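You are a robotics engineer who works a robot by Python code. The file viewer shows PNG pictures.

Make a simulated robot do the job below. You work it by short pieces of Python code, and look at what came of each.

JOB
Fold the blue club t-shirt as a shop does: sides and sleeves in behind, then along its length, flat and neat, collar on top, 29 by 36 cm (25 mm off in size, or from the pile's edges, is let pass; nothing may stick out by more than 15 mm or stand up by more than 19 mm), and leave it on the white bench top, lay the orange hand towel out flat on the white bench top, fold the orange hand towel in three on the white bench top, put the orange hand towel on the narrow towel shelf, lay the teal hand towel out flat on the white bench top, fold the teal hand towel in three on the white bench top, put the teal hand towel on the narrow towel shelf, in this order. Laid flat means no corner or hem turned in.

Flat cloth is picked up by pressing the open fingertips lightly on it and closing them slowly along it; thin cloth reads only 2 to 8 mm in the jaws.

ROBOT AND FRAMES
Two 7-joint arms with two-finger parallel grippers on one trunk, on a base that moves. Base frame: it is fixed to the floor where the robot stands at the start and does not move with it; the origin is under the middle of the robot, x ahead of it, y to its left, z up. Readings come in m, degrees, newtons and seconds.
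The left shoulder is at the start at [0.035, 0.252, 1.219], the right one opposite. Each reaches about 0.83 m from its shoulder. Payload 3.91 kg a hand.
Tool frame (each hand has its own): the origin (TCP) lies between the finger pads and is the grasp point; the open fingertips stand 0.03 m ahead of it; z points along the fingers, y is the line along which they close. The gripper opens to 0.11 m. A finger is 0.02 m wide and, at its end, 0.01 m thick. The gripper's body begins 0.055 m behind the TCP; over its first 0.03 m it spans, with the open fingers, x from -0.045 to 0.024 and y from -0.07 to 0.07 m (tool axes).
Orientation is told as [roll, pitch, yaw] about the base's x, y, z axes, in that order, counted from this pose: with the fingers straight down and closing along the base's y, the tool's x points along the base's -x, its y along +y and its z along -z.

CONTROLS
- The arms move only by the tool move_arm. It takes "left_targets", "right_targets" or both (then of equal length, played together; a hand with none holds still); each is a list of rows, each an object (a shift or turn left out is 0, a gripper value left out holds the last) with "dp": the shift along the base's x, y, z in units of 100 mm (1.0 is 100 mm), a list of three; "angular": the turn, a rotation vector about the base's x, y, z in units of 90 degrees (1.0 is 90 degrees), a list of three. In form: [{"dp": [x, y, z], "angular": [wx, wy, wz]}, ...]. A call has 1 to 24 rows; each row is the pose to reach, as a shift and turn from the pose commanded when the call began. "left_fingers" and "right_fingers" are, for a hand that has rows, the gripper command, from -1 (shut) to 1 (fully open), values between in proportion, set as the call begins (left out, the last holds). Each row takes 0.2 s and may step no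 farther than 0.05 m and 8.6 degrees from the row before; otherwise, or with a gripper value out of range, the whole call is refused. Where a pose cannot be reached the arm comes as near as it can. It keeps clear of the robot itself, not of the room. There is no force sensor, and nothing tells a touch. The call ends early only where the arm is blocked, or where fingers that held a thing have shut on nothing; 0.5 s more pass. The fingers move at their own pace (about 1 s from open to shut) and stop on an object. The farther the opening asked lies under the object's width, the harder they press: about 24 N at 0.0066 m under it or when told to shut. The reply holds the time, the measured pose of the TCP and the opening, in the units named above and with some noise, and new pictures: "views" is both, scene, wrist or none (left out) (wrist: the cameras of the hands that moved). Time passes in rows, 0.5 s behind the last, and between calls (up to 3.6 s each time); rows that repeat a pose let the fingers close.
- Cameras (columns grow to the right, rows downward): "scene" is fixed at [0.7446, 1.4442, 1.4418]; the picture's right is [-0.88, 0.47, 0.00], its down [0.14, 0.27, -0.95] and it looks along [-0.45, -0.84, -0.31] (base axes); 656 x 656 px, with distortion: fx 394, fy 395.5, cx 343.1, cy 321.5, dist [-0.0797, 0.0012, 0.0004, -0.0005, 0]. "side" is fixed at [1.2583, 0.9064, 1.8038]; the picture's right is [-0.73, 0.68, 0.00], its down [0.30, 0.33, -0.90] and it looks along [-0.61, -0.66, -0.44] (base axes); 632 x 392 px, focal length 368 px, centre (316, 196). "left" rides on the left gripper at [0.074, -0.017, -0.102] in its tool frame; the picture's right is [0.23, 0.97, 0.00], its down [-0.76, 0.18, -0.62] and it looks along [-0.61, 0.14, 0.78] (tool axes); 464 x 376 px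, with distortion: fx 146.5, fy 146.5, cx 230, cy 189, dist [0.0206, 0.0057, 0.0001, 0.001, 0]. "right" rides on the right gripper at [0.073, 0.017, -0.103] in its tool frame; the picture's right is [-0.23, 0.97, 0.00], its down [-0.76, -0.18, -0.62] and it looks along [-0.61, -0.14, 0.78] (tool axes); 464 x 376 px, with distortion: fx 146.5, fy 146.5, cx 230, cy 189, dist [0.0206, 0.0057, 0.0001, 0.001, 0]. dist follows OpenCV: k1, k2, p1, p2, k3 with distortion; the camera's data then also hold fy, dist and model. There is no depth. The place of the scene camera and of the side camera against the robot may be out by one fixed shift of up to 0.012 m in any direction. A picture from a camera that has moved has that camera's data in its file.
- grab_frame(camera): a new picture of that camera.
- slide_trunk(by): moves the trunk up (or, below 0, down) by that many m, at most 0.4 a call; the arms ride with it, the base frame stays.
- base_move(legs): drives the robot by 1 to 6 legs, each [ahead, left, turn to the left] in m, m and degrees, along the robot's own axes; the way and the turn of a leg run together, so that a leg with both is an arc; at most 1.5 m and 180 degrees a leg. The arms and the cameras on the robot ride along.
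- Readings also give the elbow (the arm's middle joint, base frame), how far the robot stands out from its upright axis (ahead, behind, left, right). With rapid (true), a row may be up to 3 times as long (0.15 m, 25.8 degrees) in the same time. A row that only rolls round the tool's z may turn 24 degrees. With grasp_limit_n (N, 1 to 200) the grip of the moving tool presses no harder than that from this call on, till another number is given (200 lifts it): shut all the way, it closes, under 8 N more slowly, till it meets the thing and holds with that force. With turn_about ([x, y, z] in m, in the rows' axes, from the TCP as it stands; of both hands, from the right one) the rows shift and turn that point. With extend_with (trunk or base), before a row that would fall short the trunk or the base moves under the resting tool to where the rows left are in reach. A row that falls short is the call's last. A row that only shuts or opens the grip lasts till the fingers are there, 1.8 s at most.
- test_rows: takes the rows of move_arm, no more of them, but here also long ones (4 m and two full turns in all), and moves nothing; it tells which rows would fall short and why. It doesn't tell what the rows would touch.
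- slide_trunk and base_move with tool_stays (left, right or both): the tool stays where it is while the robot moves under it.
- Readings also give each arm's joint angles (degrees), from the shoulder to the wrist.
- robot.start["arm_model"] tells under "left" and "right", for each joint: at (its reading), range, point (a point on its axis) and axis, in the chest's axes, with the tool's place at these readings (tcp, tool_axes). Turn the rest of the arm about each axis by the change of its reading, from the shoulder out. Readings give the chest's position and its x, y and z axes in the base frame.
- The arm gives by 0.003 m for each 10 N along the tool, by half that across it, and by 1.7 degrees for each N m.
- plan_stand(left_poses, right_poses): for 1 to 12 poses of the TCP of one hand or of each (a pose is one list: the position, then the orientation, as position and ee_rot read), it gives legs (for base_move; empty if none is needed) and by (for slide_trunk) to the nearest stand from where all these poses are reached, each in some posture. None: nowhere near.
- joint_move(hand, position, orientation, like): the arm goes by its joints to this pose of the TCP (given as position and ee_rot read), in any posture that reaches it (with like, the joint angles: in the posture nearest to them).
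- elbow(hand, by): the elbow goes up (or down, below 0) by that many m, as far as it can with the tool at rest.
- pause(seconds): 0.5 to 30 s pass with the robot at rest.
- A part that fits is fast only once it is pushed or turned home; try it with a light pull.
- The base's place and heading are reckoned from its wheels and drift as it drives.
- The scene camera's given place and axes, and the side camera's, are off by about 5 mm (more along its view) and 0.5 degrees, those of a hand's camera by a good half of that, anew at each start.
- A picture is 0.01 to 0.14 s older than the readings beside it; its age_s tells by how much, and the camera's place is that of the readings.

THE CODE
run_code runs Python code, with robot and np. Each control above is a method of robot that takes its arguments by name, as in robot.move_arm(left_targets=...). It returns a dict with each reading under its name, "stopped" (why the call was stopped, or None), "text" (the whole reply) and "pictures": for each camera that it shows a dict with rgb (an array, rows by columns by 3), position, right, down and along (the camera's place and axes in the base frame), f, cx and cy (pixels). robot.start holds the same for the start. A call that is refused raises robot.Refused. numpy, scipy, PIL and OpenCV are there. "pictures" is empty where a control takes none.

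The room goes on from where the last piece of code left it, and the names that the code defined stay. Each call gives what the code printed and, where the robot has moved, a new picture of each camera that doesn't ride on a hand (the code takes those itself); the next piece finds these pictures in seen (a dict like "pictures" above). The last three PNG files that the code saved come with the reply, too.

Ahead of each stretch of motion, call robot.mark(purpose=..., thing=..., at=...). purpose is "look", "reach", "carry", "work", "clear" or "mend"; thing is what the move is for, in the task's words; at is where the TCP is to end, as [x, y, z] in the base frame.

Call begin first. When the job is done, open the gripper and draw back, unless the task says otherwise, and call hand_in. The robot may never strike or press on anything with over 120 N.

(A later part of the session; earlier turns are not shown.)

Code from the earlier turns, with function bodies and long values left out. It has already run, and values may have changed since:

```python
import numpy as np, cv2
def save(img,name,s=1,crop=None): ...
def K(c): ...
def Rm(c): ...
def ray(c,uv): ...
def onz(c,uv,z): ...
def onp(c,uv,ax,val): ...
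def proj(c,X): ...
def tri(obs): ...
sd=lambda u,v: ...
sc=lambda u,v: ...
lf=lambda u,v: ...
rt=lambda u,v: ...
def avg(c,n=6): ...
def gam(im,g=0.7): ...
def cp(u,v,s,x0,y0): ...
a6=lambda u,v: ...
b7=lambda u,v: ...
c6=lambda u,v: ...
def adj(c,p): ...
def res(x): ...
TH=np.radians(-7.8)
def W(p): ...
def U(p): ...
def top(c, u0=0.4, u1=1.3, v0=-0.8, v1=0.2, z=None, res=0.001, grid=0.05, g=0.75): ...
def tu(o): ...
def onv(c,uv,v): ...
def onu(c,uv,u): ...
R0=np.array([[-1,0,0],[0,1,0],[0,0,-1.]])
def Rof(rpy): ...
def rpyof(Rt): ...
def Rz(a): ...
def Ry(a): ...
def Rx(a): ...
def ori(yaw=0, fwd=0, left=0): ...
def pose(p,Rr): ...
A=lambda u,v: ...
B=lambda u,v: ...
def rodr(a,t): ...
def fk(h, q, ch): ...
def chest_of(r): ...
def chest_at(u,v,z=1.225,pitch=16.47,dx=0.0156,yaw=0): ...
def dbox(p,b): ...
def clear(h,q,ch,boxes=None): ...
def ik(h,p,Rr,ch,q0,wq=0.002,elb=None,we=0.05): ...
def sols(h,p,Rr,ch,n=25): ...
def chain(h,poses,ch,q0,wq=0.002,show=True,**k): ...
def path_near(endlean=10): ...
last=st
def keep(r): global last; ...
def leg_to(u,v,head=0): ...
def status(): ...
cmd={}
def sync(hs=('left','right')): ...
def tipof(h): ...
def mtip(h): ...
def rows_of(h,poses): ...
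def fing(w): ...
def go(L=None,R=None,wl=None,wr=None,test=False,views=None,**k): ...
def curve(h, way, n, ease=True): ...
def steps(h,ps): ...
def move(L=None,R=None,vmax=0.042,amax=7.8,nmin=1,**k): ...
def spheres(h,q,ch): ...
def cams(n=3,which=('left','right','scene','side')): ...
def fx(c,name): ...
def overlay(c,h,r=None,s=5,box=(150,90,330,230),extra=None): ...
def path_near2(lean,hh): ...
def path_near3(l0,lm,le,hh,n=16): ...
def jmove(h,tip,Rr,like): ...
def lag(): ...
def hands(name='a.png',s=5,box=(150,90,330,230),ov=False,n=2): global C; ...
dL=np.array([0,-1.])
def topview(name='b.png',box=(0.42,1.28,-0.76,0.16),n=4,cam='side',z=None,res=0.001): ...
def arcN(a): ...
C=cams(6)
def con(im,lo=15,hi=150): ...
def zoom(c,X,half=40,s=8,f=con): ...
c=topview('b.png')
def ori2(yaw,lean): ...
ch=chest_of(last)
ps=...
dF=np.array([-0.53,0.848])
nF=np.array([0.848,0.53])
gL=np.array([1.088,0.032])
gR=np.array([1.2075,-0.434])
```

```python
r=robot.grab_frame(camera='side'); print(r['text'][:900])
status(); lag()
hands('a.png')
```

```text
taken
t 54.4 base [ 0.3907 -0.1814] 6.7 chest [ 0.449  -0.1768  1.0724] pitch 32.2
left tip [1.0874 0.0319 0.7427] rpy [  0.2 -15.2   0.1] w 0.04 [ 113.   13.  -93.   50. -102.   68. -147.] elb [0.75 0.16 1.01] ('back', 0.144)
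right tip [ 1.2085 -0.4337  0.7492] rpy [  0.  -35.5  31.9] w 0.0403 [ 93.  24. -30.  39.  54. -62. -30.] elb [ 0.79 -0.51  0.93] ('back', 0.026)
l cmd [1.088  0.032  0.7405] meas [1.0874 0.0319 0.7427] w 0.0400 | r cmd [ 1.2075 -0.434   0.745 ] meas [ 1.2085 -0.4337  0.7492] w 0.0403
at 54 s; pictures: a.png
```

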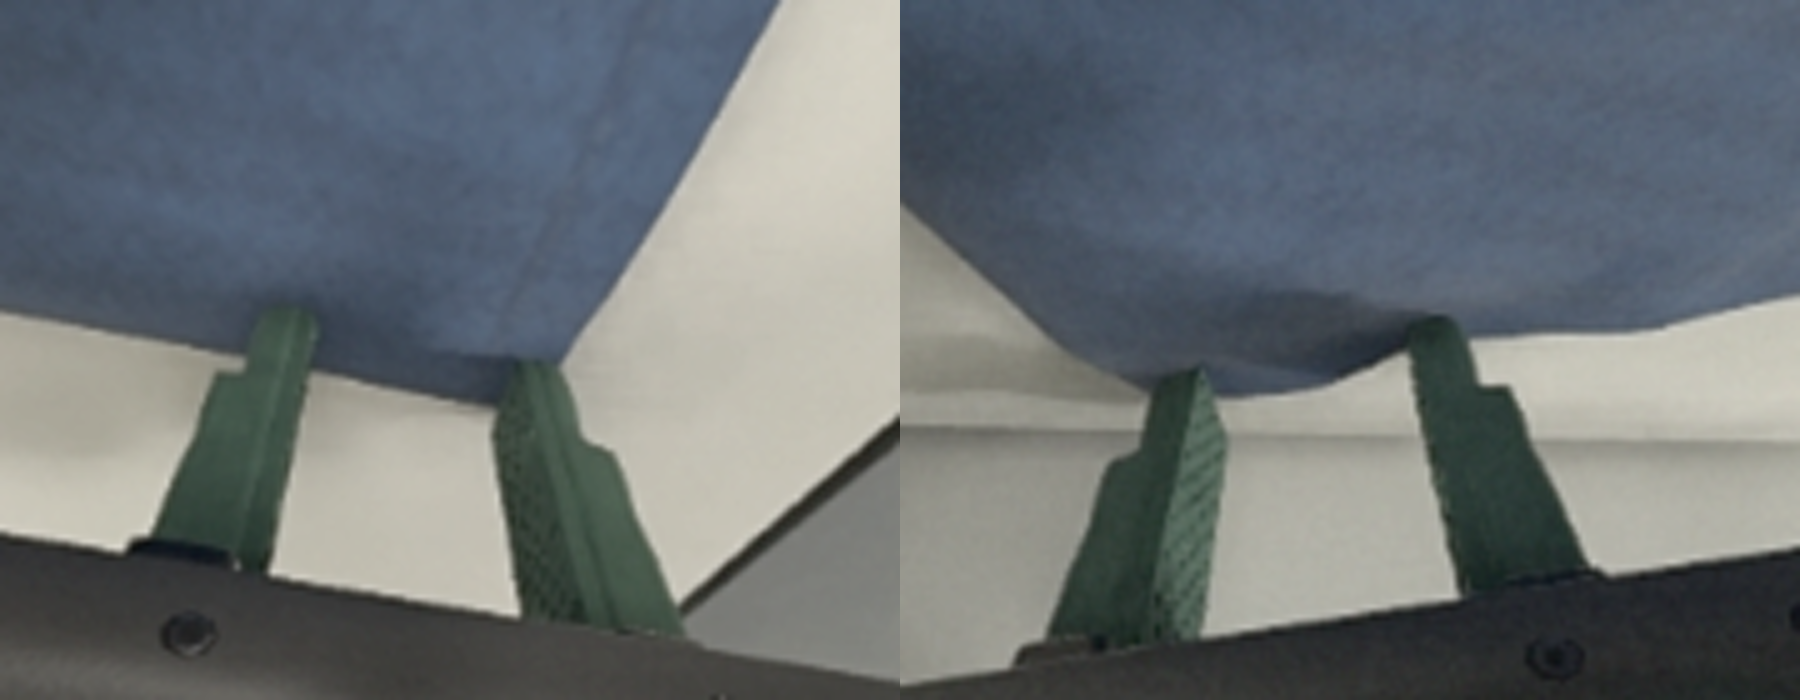

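```python
robot.mark(purpose='reach',thing='blue club t-shirt, pinch far hem corner and cuff',at=list(W([1.088,0.015,0.77])))
for w,s_ in((0.028,0.006),(0.016,0.012)):
    go(L=[([*(gL+dL*s_),0.7405],ori2(0,15))],R=[([*(gR+dF*s_),0.7465],ori2(32,35))],wl=w,wr=w); lag()
hands('a.png')
go(L=[([*(gL+dL*0.017),0.7405],ori2(0,15))]*2,R=[([*(gR+dF*0.017),0.7465],ori2(32,35))]*2,wl=0,wr=0); lag()
hands('b.png')
```

```text
l cmd [1.088  0.026  0.7405] meas [1.088  0.0271 0.7432] w 0.0266 | r cmd [ 1.2043 -0.4289  0.7465] meas [ 1.2047 -0.4286  0.7493] w 0.0281
l cmd [1.088  0.02   0.7405] meas [1.0878 0.0198 0.7431] w 0.0170 | r cmd [ 1.2011 -0.4238  0.7465] meas [ 1.2009 -0.4234  0.7494] w 0.0163
l cmd [1.088  0.015  0.7405] meas [1.0879 0.0155 0.743 ] w 0.0037 | r cmd [ 1.1985 -0.4196  0.7465] meas [ 1.199  -0.4198  0.7495] w 0.0052
at 58 s; pictures: scene, side, a.png, b.png
```

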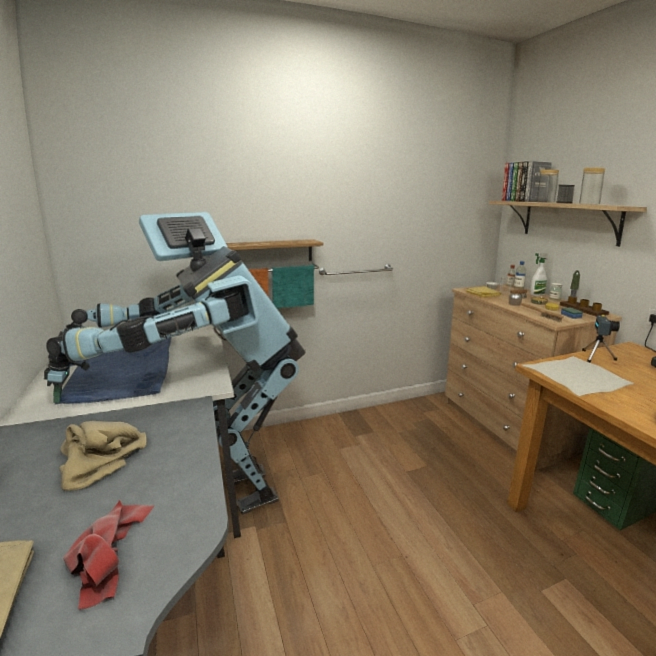

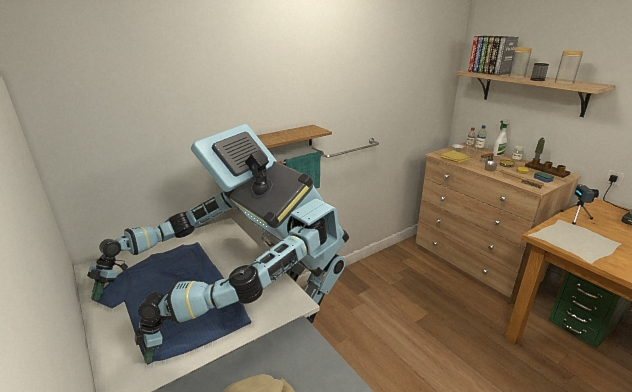

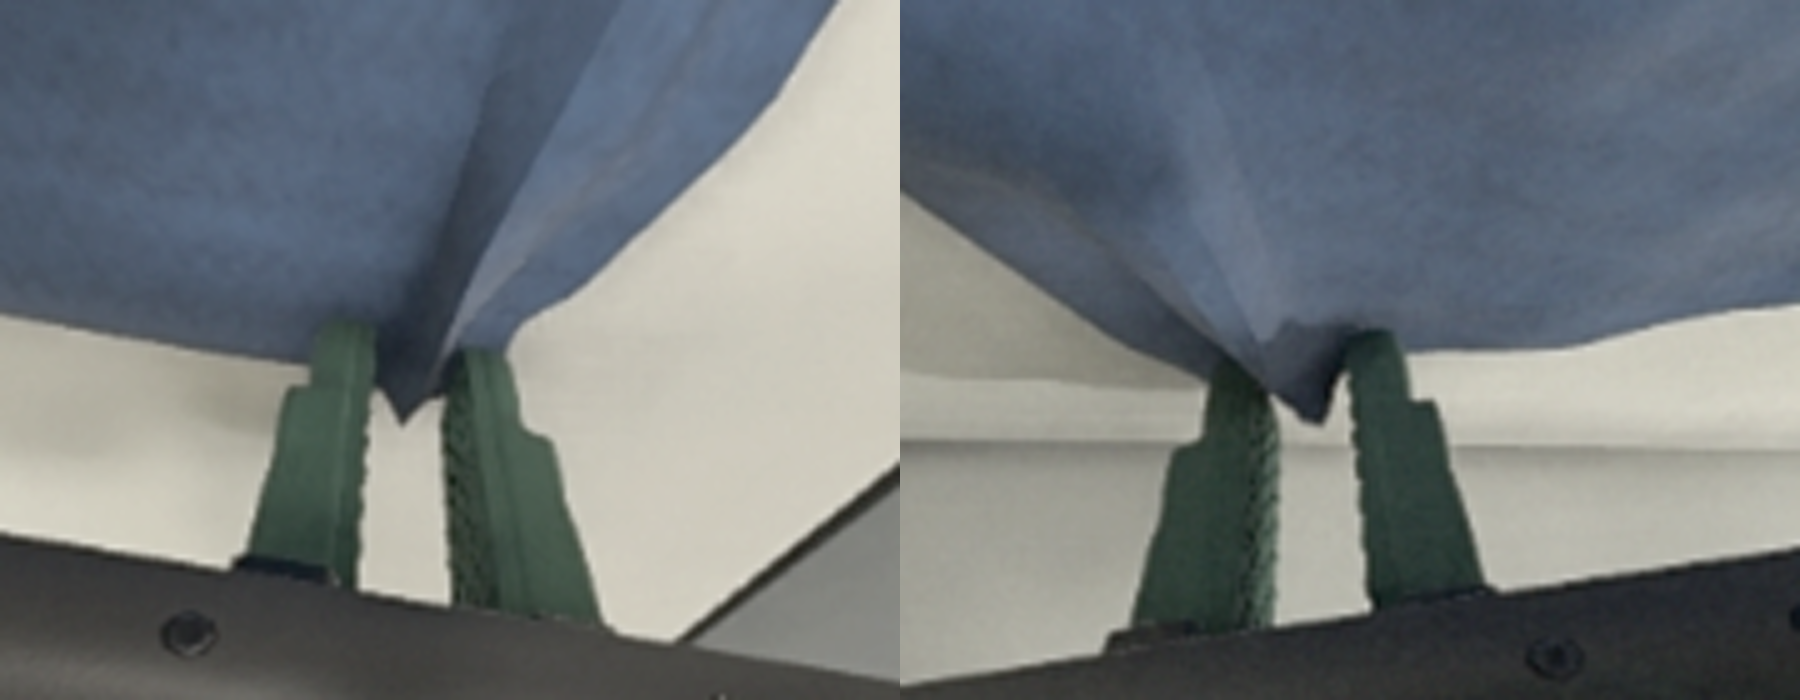

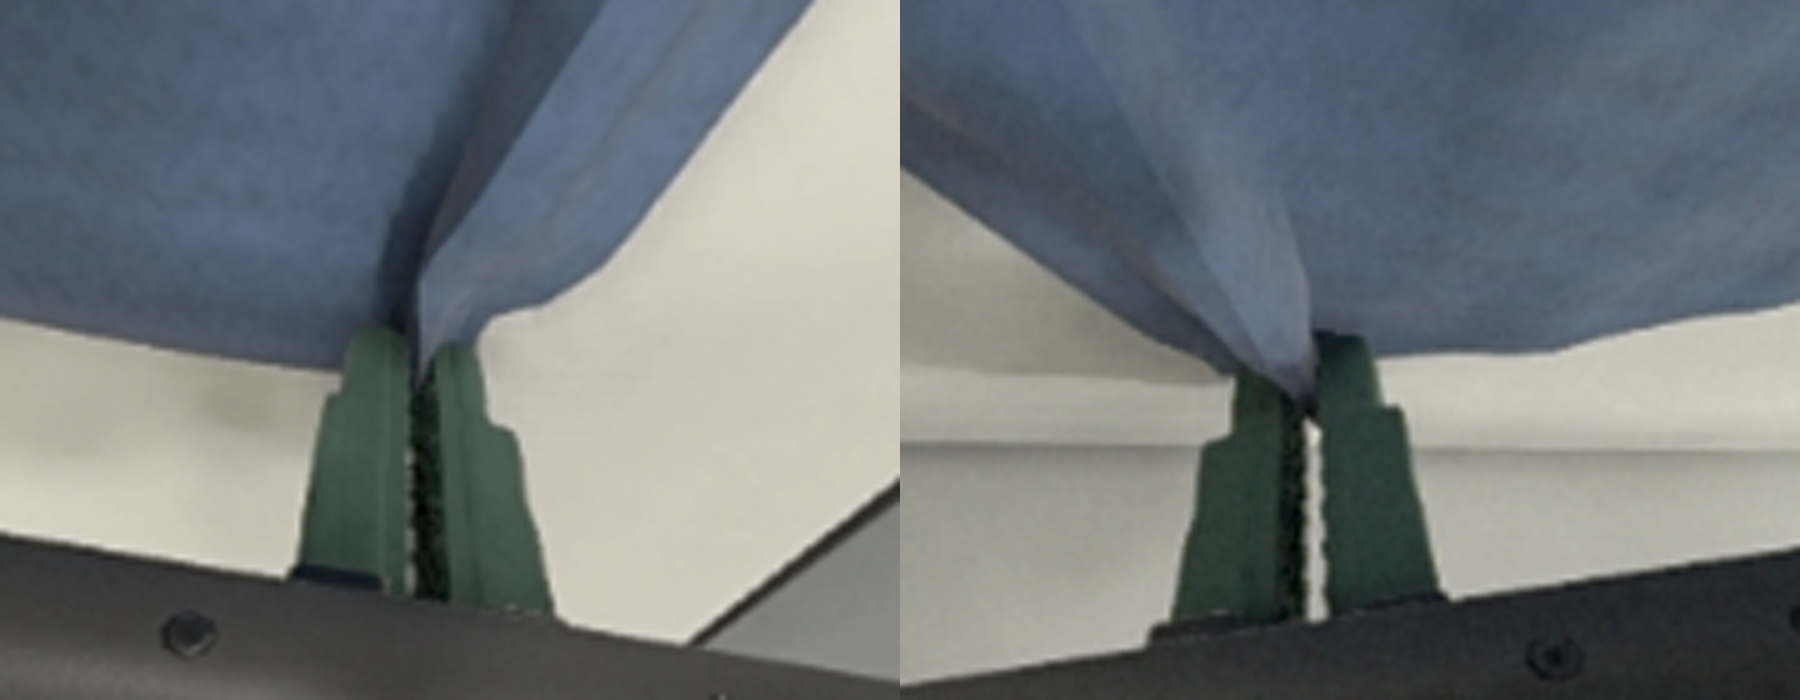

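```python
robot.mark(purpose='work',thing='blue club t-shirt, fold far side and sleeve in',at=list(W([0.96,0.02,0.78])))
wl_=[([1.082,0.015,0.765],ori2(0,19)),([1.058,0.016,0.783],ori2(0,26)),([1.03,0.017,0.787],ori2(0,33))]
wr_=[([1.18,-0.42,0.795],ori2(31,35)),([1.115,-0.422,0.845],ori2(27,36)),([1.035,-0.424,0.858],ori2(23,38))]
a=move(L=wl_,R=wr_,vmax=0.028,amax=5,plan=True); print(len(a['left']))
qs=chain('right',a['right'][1::3],chest_of(last),last['right_joint angles'])
go(a['left'],a['right']); status()
hands('a.png',2,(0,0,464,376)); c=fx(avg('side',3),'side'); save(gam(c['rgb']),'b.png',5,(70,170,330,392))
```

```text
10
r [ 1.188 -0.42   0.781] [ 89.  27. -30.  55.  52. -69. -20.] 0.0 0.0 [ 0.78 -0.53  0.92] ('back', 0.047)
r [ 1.139 -0.421  0.834] [ 83.  35. -27.  78.  51. -79.  -5.] 0.0 0.0 [ 0.75 -0.57  0.91] ('shelf', 0.084)
r [ 1.071 -0.423  0.855] [ 74.  41. -23. 100.  50. -84.   8.] 0.0 0.0 [ 0.71 -0.61  0.89] ('wall', 0.065)
t 60.4 base [ 0.3907 -0.1814] 6.7 chest [ 0.4499 -0.1771  1.0732] pitch 32.2
left tip [1.0299 0.0171 0.7876] rpy [ -0.2 -32.9   0.3] w 0.0037 [ 116.   30.  -97.   93. -126.   64. -114.] elb [0.72 0.25 1.03] ('back', 0.233)
right tip [ 1.0348 -0.4238  0.8588] rpy [  0.2 -38.2  22.8] w 0.0052 [ 69.  46. -22. 110.  51. -84.  16.] elb [ 0.69 -0.64  0.89] ('wall', 0.042)
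at 62 s; pictures: scene, side, a.png, b.png
```

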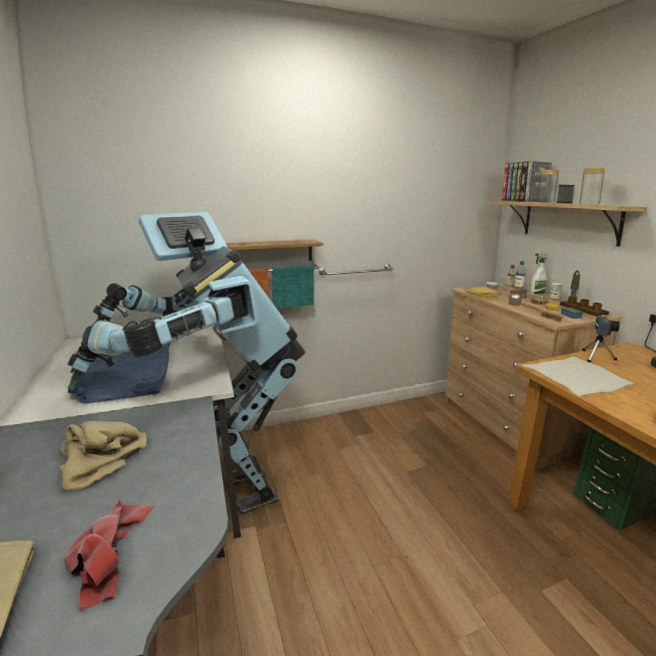

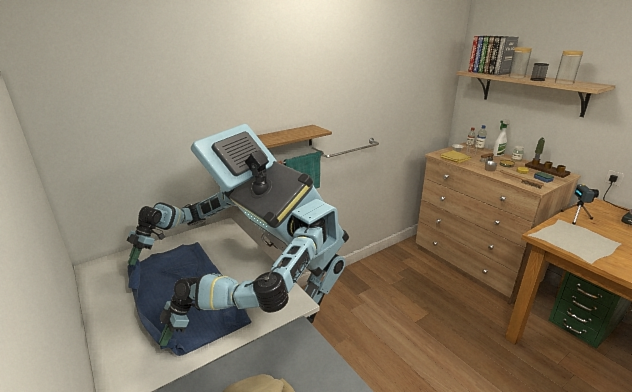

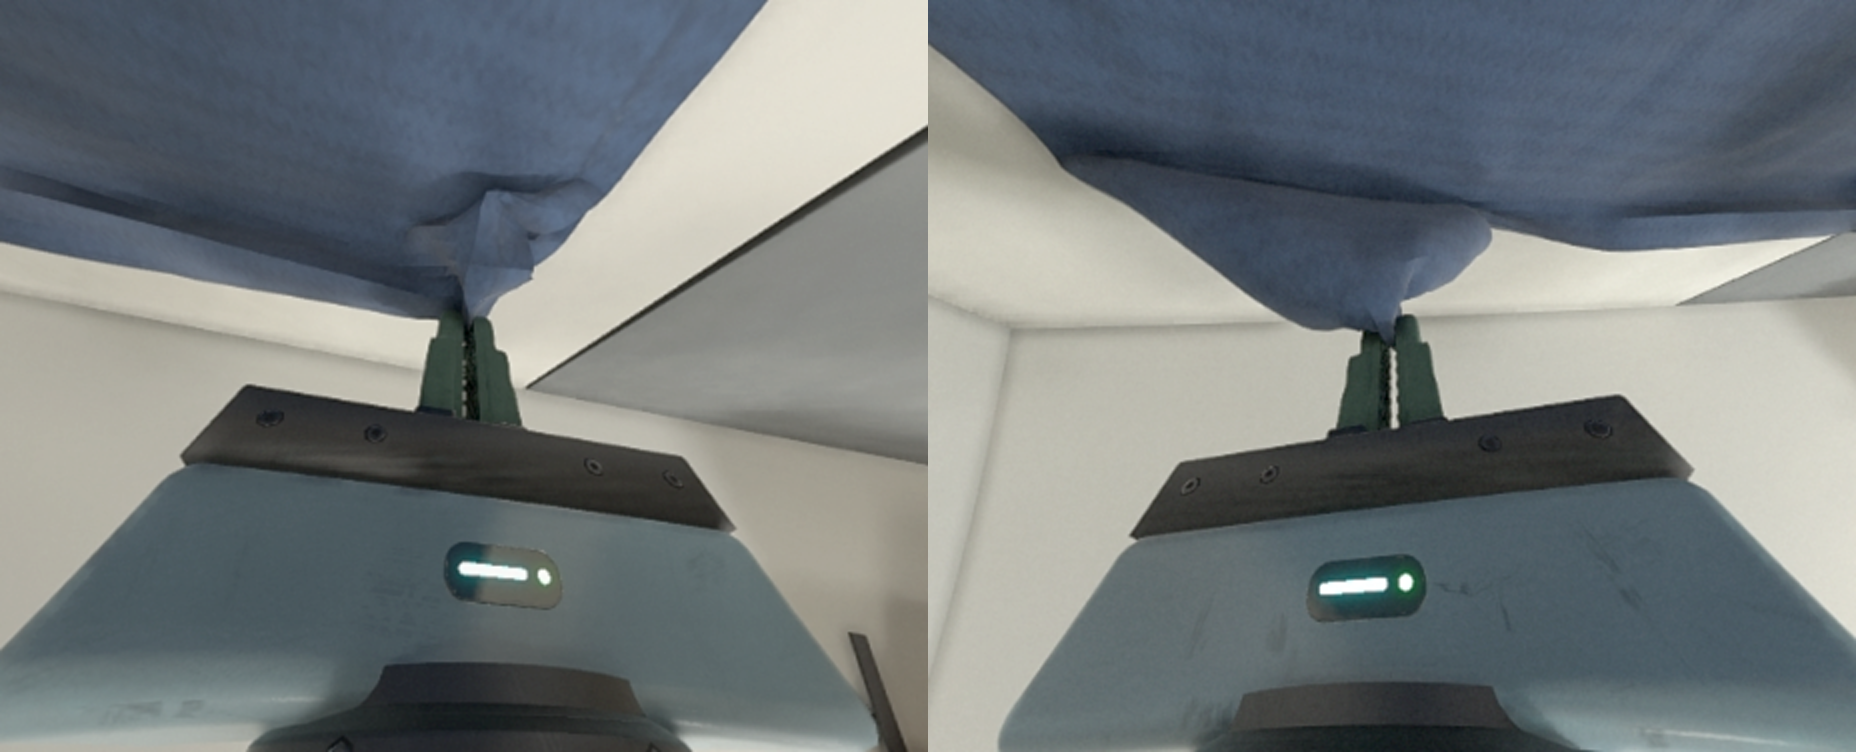

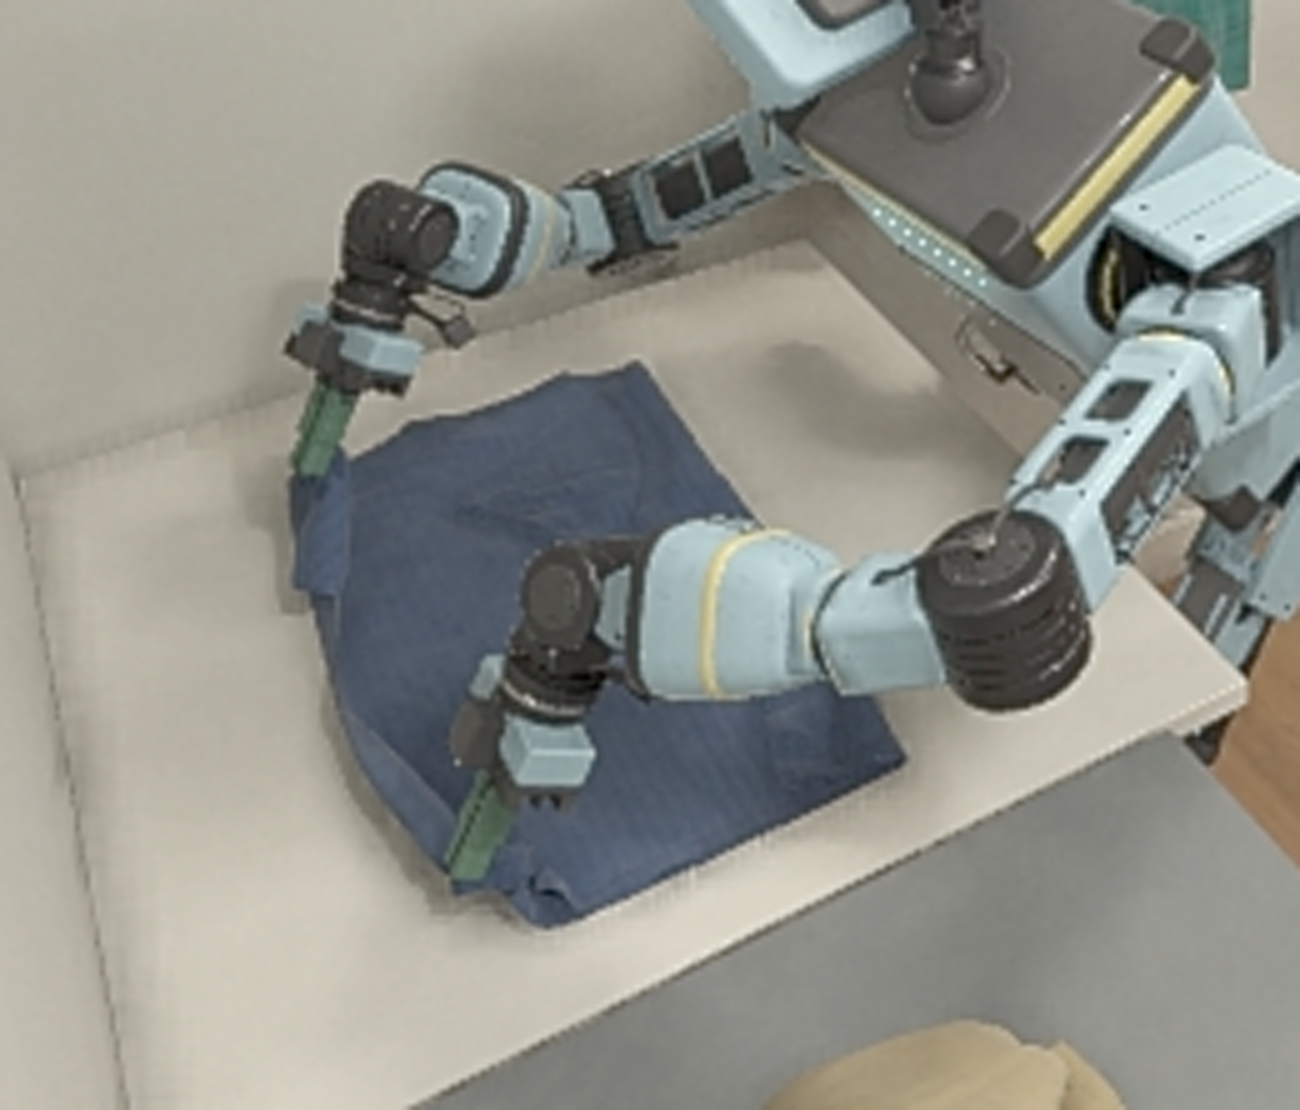

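```python
C=cams(5)
save(np.hstack([zoom(C['left'],[0.99,0.02,0.76],70,5),zoom(C['side'],[0.99,0.02,0.76],25,14)]),'a.png')
save(np.hstack([zoom(C['scene'],[0.99,0.02,0.76],25,14),cv2.resize(top(C['side'],0.85,1.15,-0.16,0.14,res=0.0005,grid=0.02),(700,700))]),'b.png')
```

```text
crop 176 45 5
crop 151 318 14
crop 59 368 14
at 62 s; pictures: a.png, b.png
```

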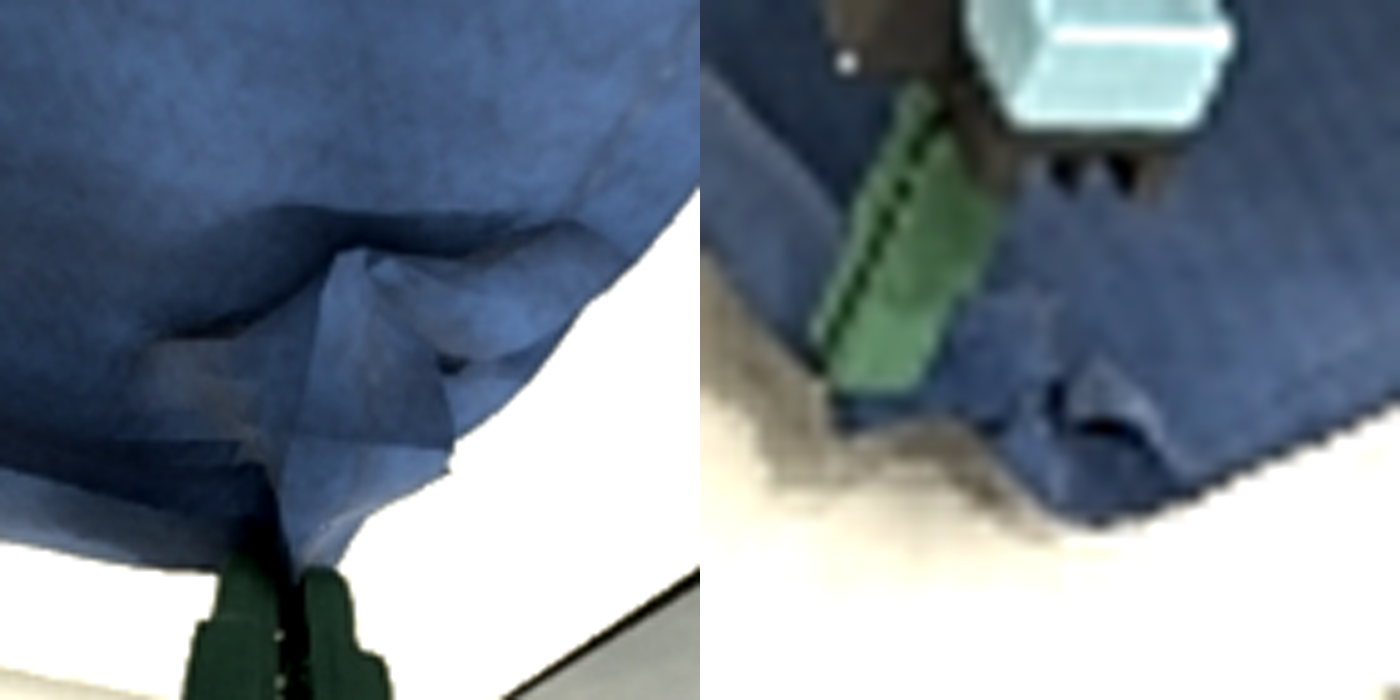

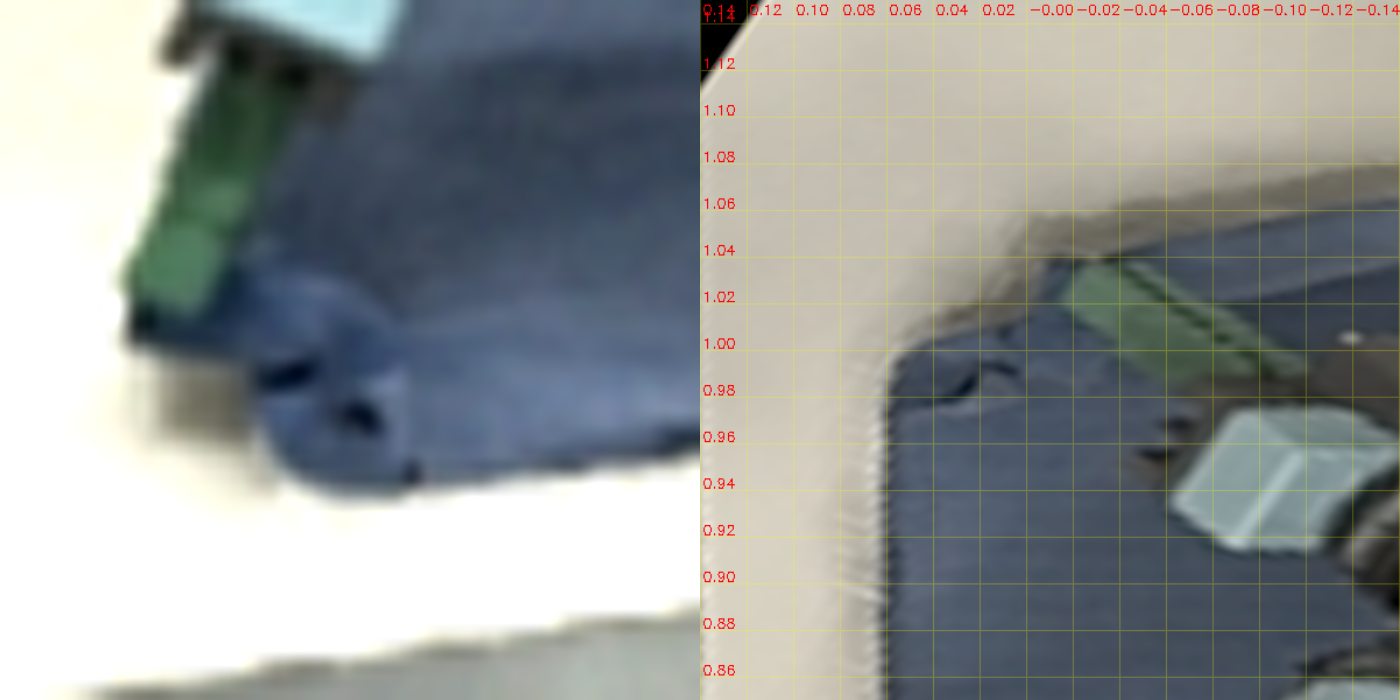

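```python
def trunk_model(z,base=None):
    # chest pose for a chest height z, from the two heights seen so far
    f=(1.225-z)/(1.225-1.072); x,y,hd=last['robot x, y, heading']; b=U([x,y,0]); b=(b[0],b[1],hd-np.degrees(TH)) if base is None else base
    return chest_at(b[0],b[1],z=z,pitch=16.5+15.8*f,dx=0.015+0.044*f,yaw=b[2])
qq={h:last[h+'_joint angles'] for h in cmd}
for z in(1.11,1.15,1.19):
    for h in cmd: qq[h]=chain(h,[(tipof(h),cmd[h][1])],trunk_model(z),qq[h])[0]
wl_=[([1.02,0.018,0.812],ori2(0,45)),([0.998,0.02,0.812],ori2(0,52)),([0.98,0.021,0.785],ori2(0,52))]
wr_=[([0.975,-0.426,0.85],ori2(21,38)),([0.915,-0.427,0.82],ori2(20,33)),([0.878,-0.428,0.772],ori2(20,28))]
chain('left',wl_,trunk_model(1.19),qq['left']); chain('right',wr_+[([0.85,-0.43,0.765],ori2(20,25)),([0.87,-0.45,0.758],ori2(10,0)),([0.76,-0.46,0.758],ori2(10,-5))],trunk_model(1.19),qq['right']);
```

```text
l [1.03  0.017 0.787] [ 110.   28. -100.   88. -128.   59. -113.] 0.0 0.0 [0.71 0.24 1.05] ('back', 0.233)
r [ 1.035 -0.424  0.858] [ 63.  45. -24. 106.  48. -78.  14.] 0.0 0.0 [ 0.67 -0.63  0.92] ('wall', 0.046)
l [1.03  0.017 0.787] [ 103.   25. -102.   81. -130.   54. -114.] 0.0 0.0 [0.71 0.23 1.07] ('back', 0.233)
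r [ 1.035 -0.424  0.858] [ 56.  44. -26. 101.  46. -72.  12.] 0.0 0.0 [ 0.65 -0.63  0.95] ('shelf', 0.042)
l [1.03  0.017 0.787] [  95.   22. -104.   73. -131.   49. -114.] 0.0 0.0 [0.7  0.21 1.09] ('back', 0.233)
r [ 1.035 -0.424  0.858] [ 51.  42. -29.  96.  44. -66.  10.] 0.0 0.0 [ 0.64 -0.62  0.98] ('shelf', 0.037)
l [1.02  0.018 0.812] [  92.   28. -101.   86. -153.   52. -100.] 0.0 0.0 [0.68 0.24 1.08] ('back', 0.261)
l [0.998 0.02  0.812] [ 115.   15. -142.   93. -162.   47.  -53.] 0.0018 1.7 [0.72 0.18 1.19] ('back', 0.29)
l [0.98  0.021 0.785] [ 114.   13. -145.   93. -162.   49.  -50.] 0.004 3.7 [0.73 0.17 1.18] ('back', 0.304)
r [ 0.975 -0.426  0.85 ] [ 40.  47. -25. 109.  40. -67.  19.] 0.0 0.0 [ 0.6  -0.65  0.97] ('shelf', 0.029)
r [ 0.915 -0.427  0.82 ] [ 32.  50. -25. 117.  38. -70.  25.] 0.0 0.0 [ 0.57 -0.66  0.97] ('wall', 0.015)
r [ 0.878 -0.428  0.772] [ 27.  50. -27. 117.  35. -69.  26.] 0.0 0.0 [ 0.55 -0.66  0.96] ('wall', 0.014)
r [ 0.85  -0.43   0.765] [ 24.  51. -27. 120.  35. -71.  28.] 0.0 0.0 [ 0.54 -0.67  0.97] ('wall', 0.007)
r [ 0.87  -0.45   0.758] [ 43.  42. -32. 101.  47. -98.  27.] 0.0 0.0 [ 0.61 -0.62  0.95] ('shelf', 0.036)
r [ 0.76  -0.46   0.758] [  29.   50.  -28.  119.   51. -100.   37.] 0.0 0.0 [ 0.55 -0.66  0.97] ('wall', 0.014)
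at 62 s; pictures: none, as the robot has not moved
```

```python
r=keep(robot.slide_trunk(by=0.11,tool_stays='both')); status()
if not r['stopped']:
    r=keep(robot.elbow(hand='right',by=-0.09)); status(); lag()
    wl_=[([1.02,0.018,0.812],ori2(0,42)),([0.998,0.02,0.812],ori2(0,46)),([0.98,0.021,0.785],ori2(0,46))]
    wr_=[([0.975,-0.426,0.85],ori2(21,38)),([0.915,-0.427,0.82],ori2(20,34)),([0.878,-0.428,0.772],ori2(20,30))]
    chain('left',wl_,chest_of(last),last['left_joint angles']); chain('right',wr_,chest_of(last),last['right_joint angles'])
```

```text
t 64.2 base [ 0.3907 -0.1814] 6.7 chest [ 0.4254 -0.1797  1.1807] pitch 23.1
left tip [1.0296 0.0172 0.787 ] rpy [ -0.2 -32.8   0.3] w 0.0037 [  99.   24. -104.   77. -131.   50. -113.] elb [0.71 0.21 1.09] ('back', 0.233)
right tip [ 1.0353 -0.4236  0.8572] rpy [ -0.1 -37.8  23. ] w 0.0052 [ 53.  43. -28.  99.  44. -68.  12.] elb [ 0.65 -0.63  0.97] ('shelf', 0.036)
t 65.9 base [ 0.3907 -0.1814] 6.7 chest [ 0.425  -0.1802  1.1828] pitch 22.8
left tip [1.03   0.0171 0.7874] rpy [ -0.2 -32.8   0.3] w 0.0037 [  99.   23. -105.   77. -131.   50. -113.] elb [0.7  0.21 1.09] ('back', 0.232)
right tip [ 1.035  -0.4245  0.8583] rpy [  0.1 -38.   22.9] w 0.0052 [ 46.  15.   4.  99.  25. -86. -15.] elb [ 0.64 -0.5   0.89] ('shelf', 0.035)
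l cmd [1.03  0.017 0.787] meas [1.03   0.0171 0.7874] w 0.0037 | r cmd [ 1.035 -0.424  0.858] meas [ 1.035  -0.4245  0.8583] w 0.0052
l [1.02  0.018 0.812] [  98.   29. -103.   88. -148.   53. -101.] 0.0 0.0 [0.69 0.24 1.09] ('back', 0.257)
l [0.998 0.02  0.812] [  95.   32. -103.   95. -157.   55.  -95.] 0.0 0.0 [0.68 0.26 1.08] ('back', 0.285)
l [0.98  0.021 0.785] [  93.   32. -105.   96. -162.   55.  -90.] 0.0 0.0 [0.67 0.26 1.07] ('back', 0.303)
r [ 0.975 -0.426  0.85 ] [ 36.  14.   6. 112.  24. -89. -11.] 0.0 0.0 [ 0.58 -0.5   0.87] ('shelf', 0.035)
r [ 0.915 -0.427  0.82 ] [ 26.  13.   6. 120.  22. -91.  -9.] 0.0 0.0 [ 0.53 -0.5   0.85] ('shelf', 0.035)
r [ 0.878 -0.428  0.772] [ 19.  13.   5. 120.  20. -87. -10.] 0.0 0.0 [ 0.49 -0.5   0.85] ('shelf', 0.035)
at 66 s; pictures: scene, side
```

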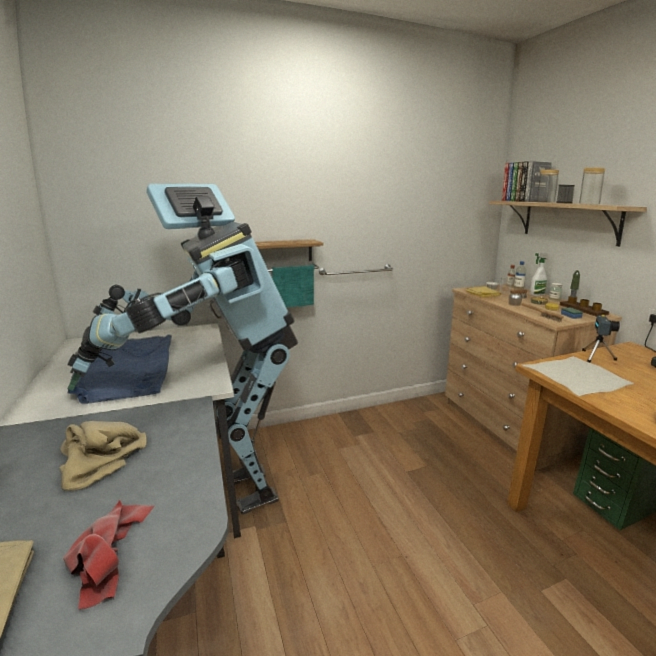

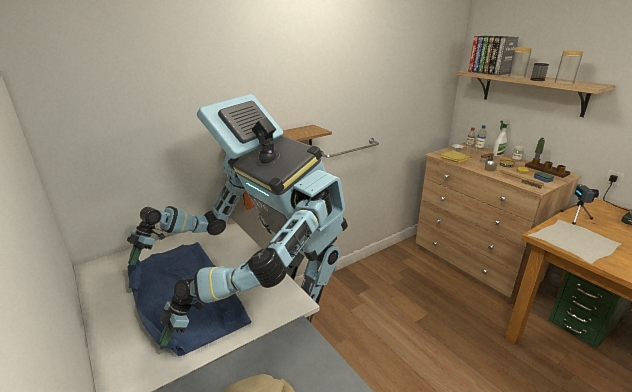

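```python
robot.mark(purpose='work',thing='blue club t-shirt, fold far side and sleeve in',at=list(W([0.96,0.02,0.80])))
wl_=[([1.022,0.018,0.813],ori2(0,41)),([1.0,0.02,0.815],ori2(0,44)),([0.982,0.021,0.792],ori2(0,44))]
wr_=[([0.98,-0.426,0.852],ori2(21,38)),([0.925,-0.427,0.828],ori2(20,35)),([0.89,-0.428,0.79],ori2(20,32))]
move(L=wl_,R=wr_,vmax=0.022,amax=4); status()
hands('a.png',2,(0,0,464,376)); c=topview('b.png'); C=cams(3)
save(np.hstack([zoom(C['left'],[0.97,0.02,0.76],70,4),zoom(C['side'],[0.97,0.02,0.76],20,14),zoom(C['scene'],[0.97,0.02,0.76],20,14)]),'c.png')
```

```text
t 68.6 base [ 0.3907 -0.1814] 6.7 chest [ 0.4251 -0.18    1.1827] pitch 22.8
left tip [0.9822 0.0211 0.7929] rpy [ -0.2 -44.    0.2] w 0.0037 [  95.   32. -105.   96. -157.   55.  -93.] elb [0.67 0.26 1.07] ('back', 0.297)
right tip [ 0.89   -0.4283  0.79  ] rpy [  0.  -31.9  20.1] w 0.0052 [ 21.  13.   6. 121.  21. -88. -10.] elb [ 0.5  -0.5   0.85] ('shelf', 0.036)
crop 165 59 4
crop 162 321 14
crop 70 372 14
at 69 s; pictures: scene, side, a.png, b.png, c.png
```

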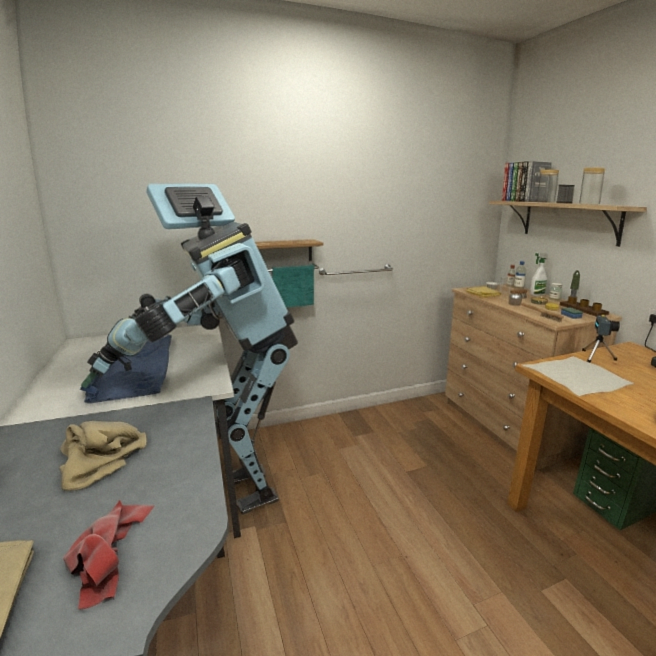

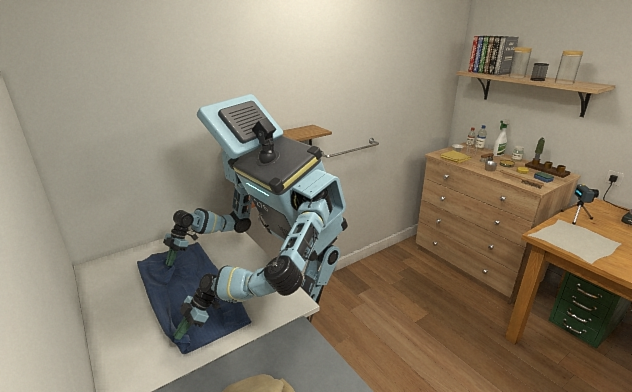

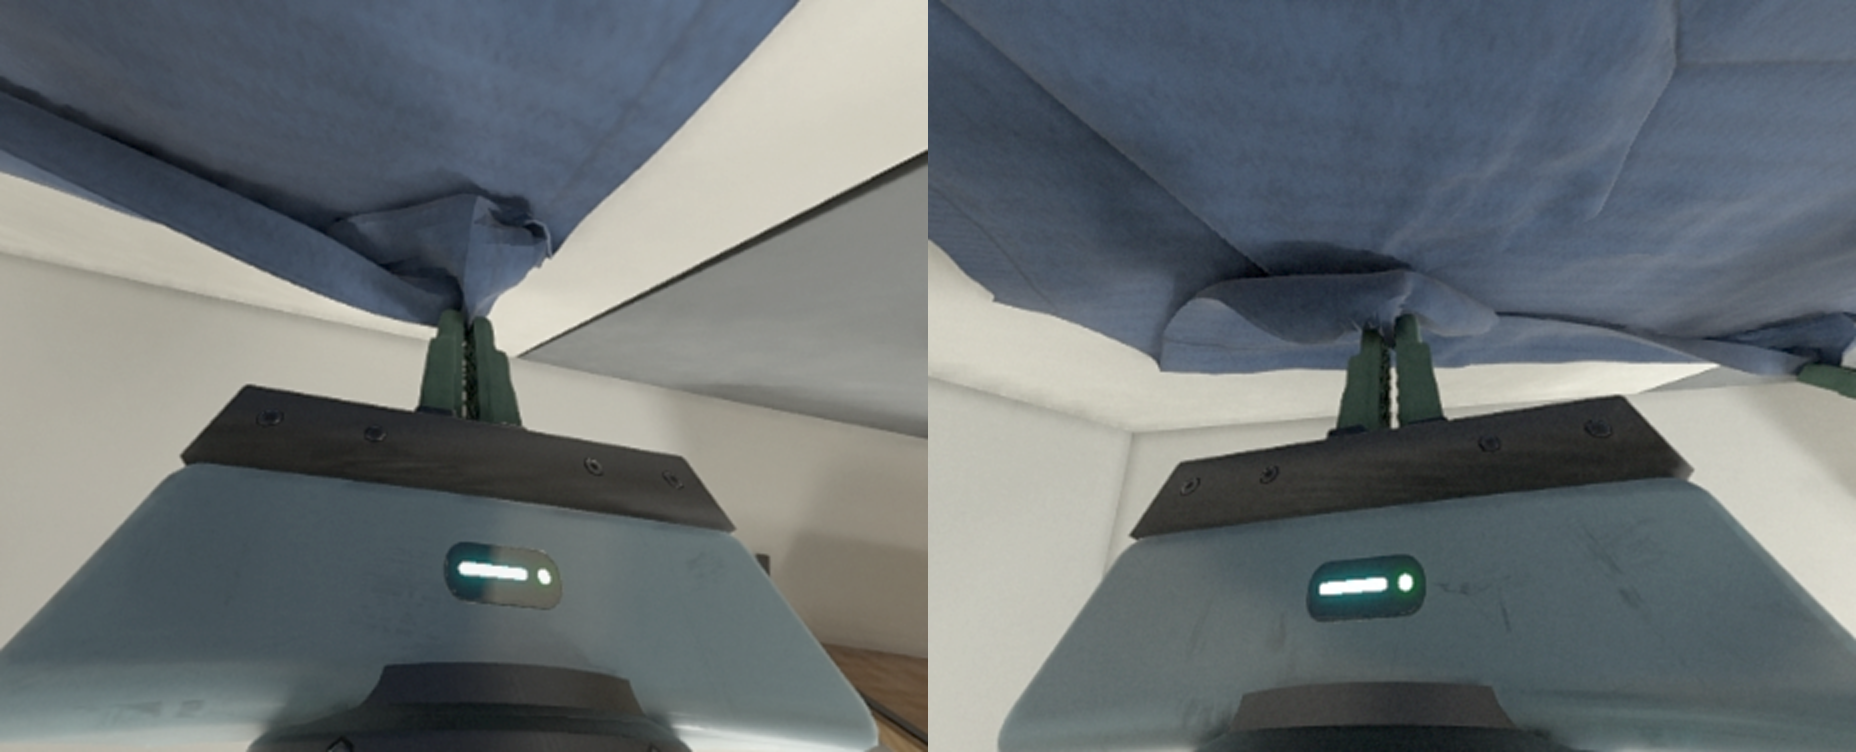

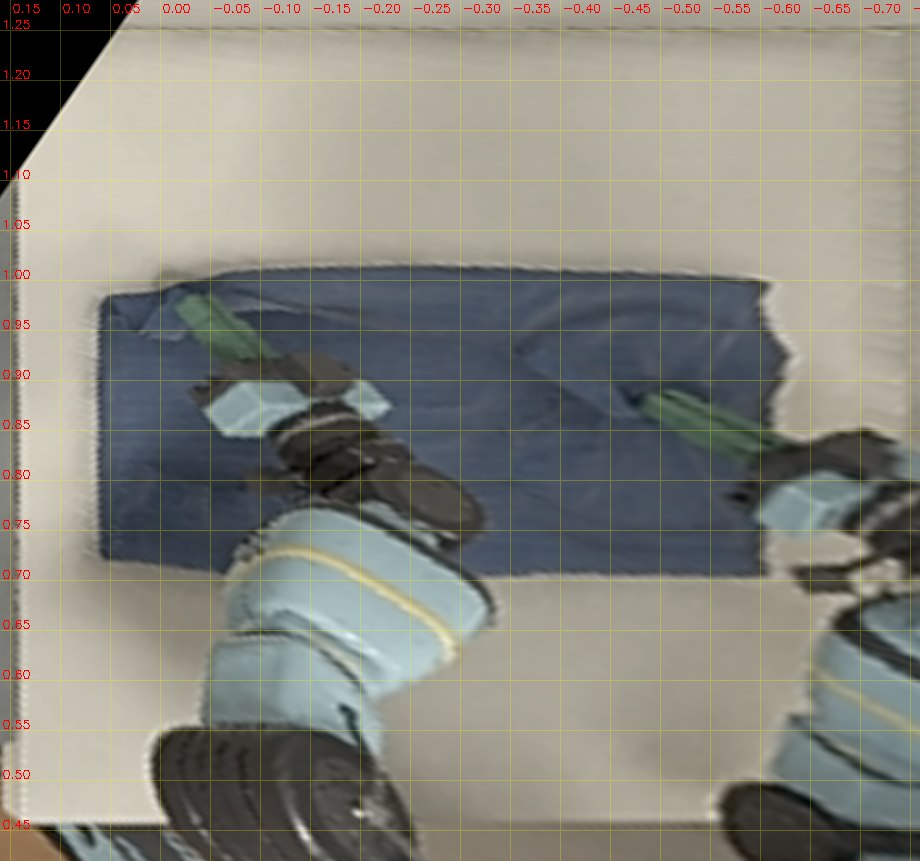

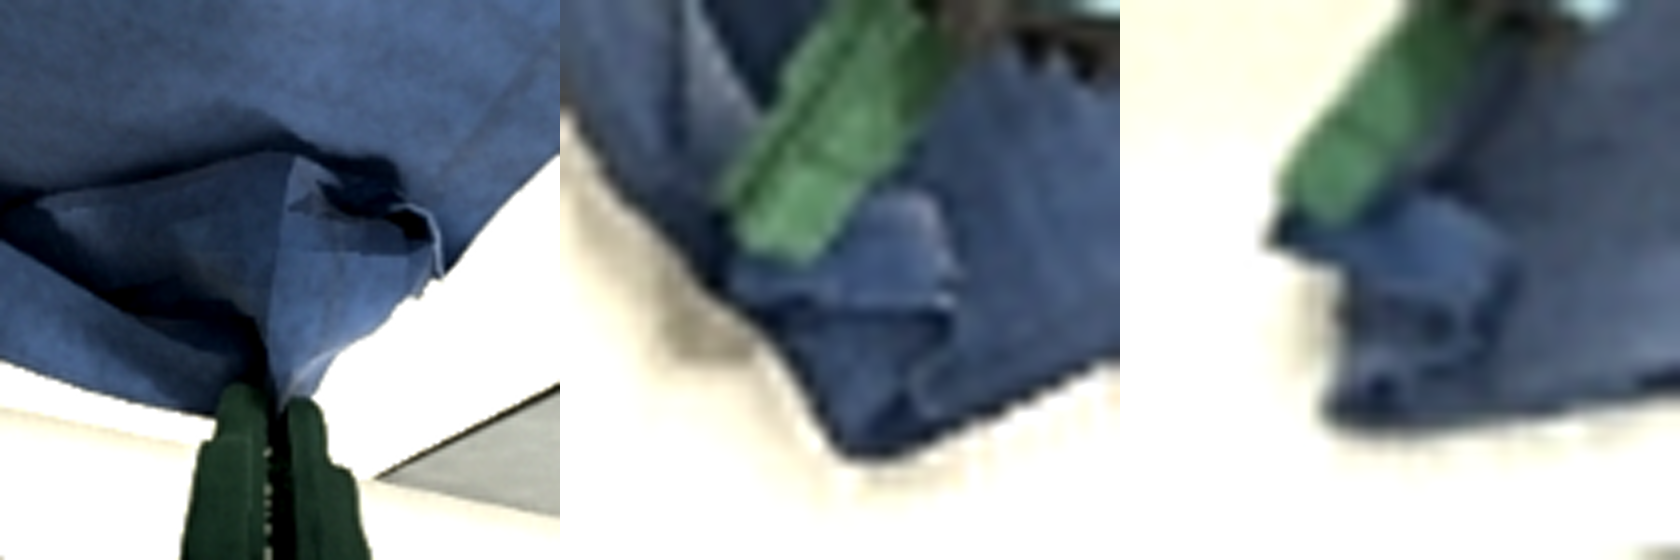

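```python
move(L=[([0.966,0.026,0.780],ori2(0,43)),([0.958,0.029,0.768],ori2(0,42))],R=[([0.872,-0.432,0.777],ori2(20,30)),([0.860,-0.435,0.766],ori2(20,28))],vmax=0.012,amax=4); status()
hands('a.png',2,(0,0,464,376)); c=topview('b.png'); C=cams(3)
save(np.hstack([zoom(C['left'],[0.95,0.02,0.76],70,4),zoom(C['side'],[0.95,0.02,0.76],20,14),zoom(C['scene'],[0.95,0.02,0.76],20,14)]),'c.png')
```

```text
t 69.9 base [ 0.3907 -0.1814] 6.7 chest [ 0.425  -0.18    1.1827] pitch 22.8
left tip [0.9578 0.0287 0.7688] rpy [ -0.2 -41.9   0.1] w 0.0037 [  92.   34. -106.   98. -159.   55.  -92.] elb [0.66 0.27 1.07] ('back', 0.318)
right tip [ 0.8603 -0.4356  0.7662] rpy [  0.  -27.9  20.2] w 0.0052 [ 17.  14.   6. 122.  21. -89. -10.] elb [ 0.48 -0.51  0.85] ('rail', 0.032)
crop 153 81 4
crop 167 318 14
crop 75 372 14
at 70 s; pictures: scene, side, a.png, b.png, c.png
```

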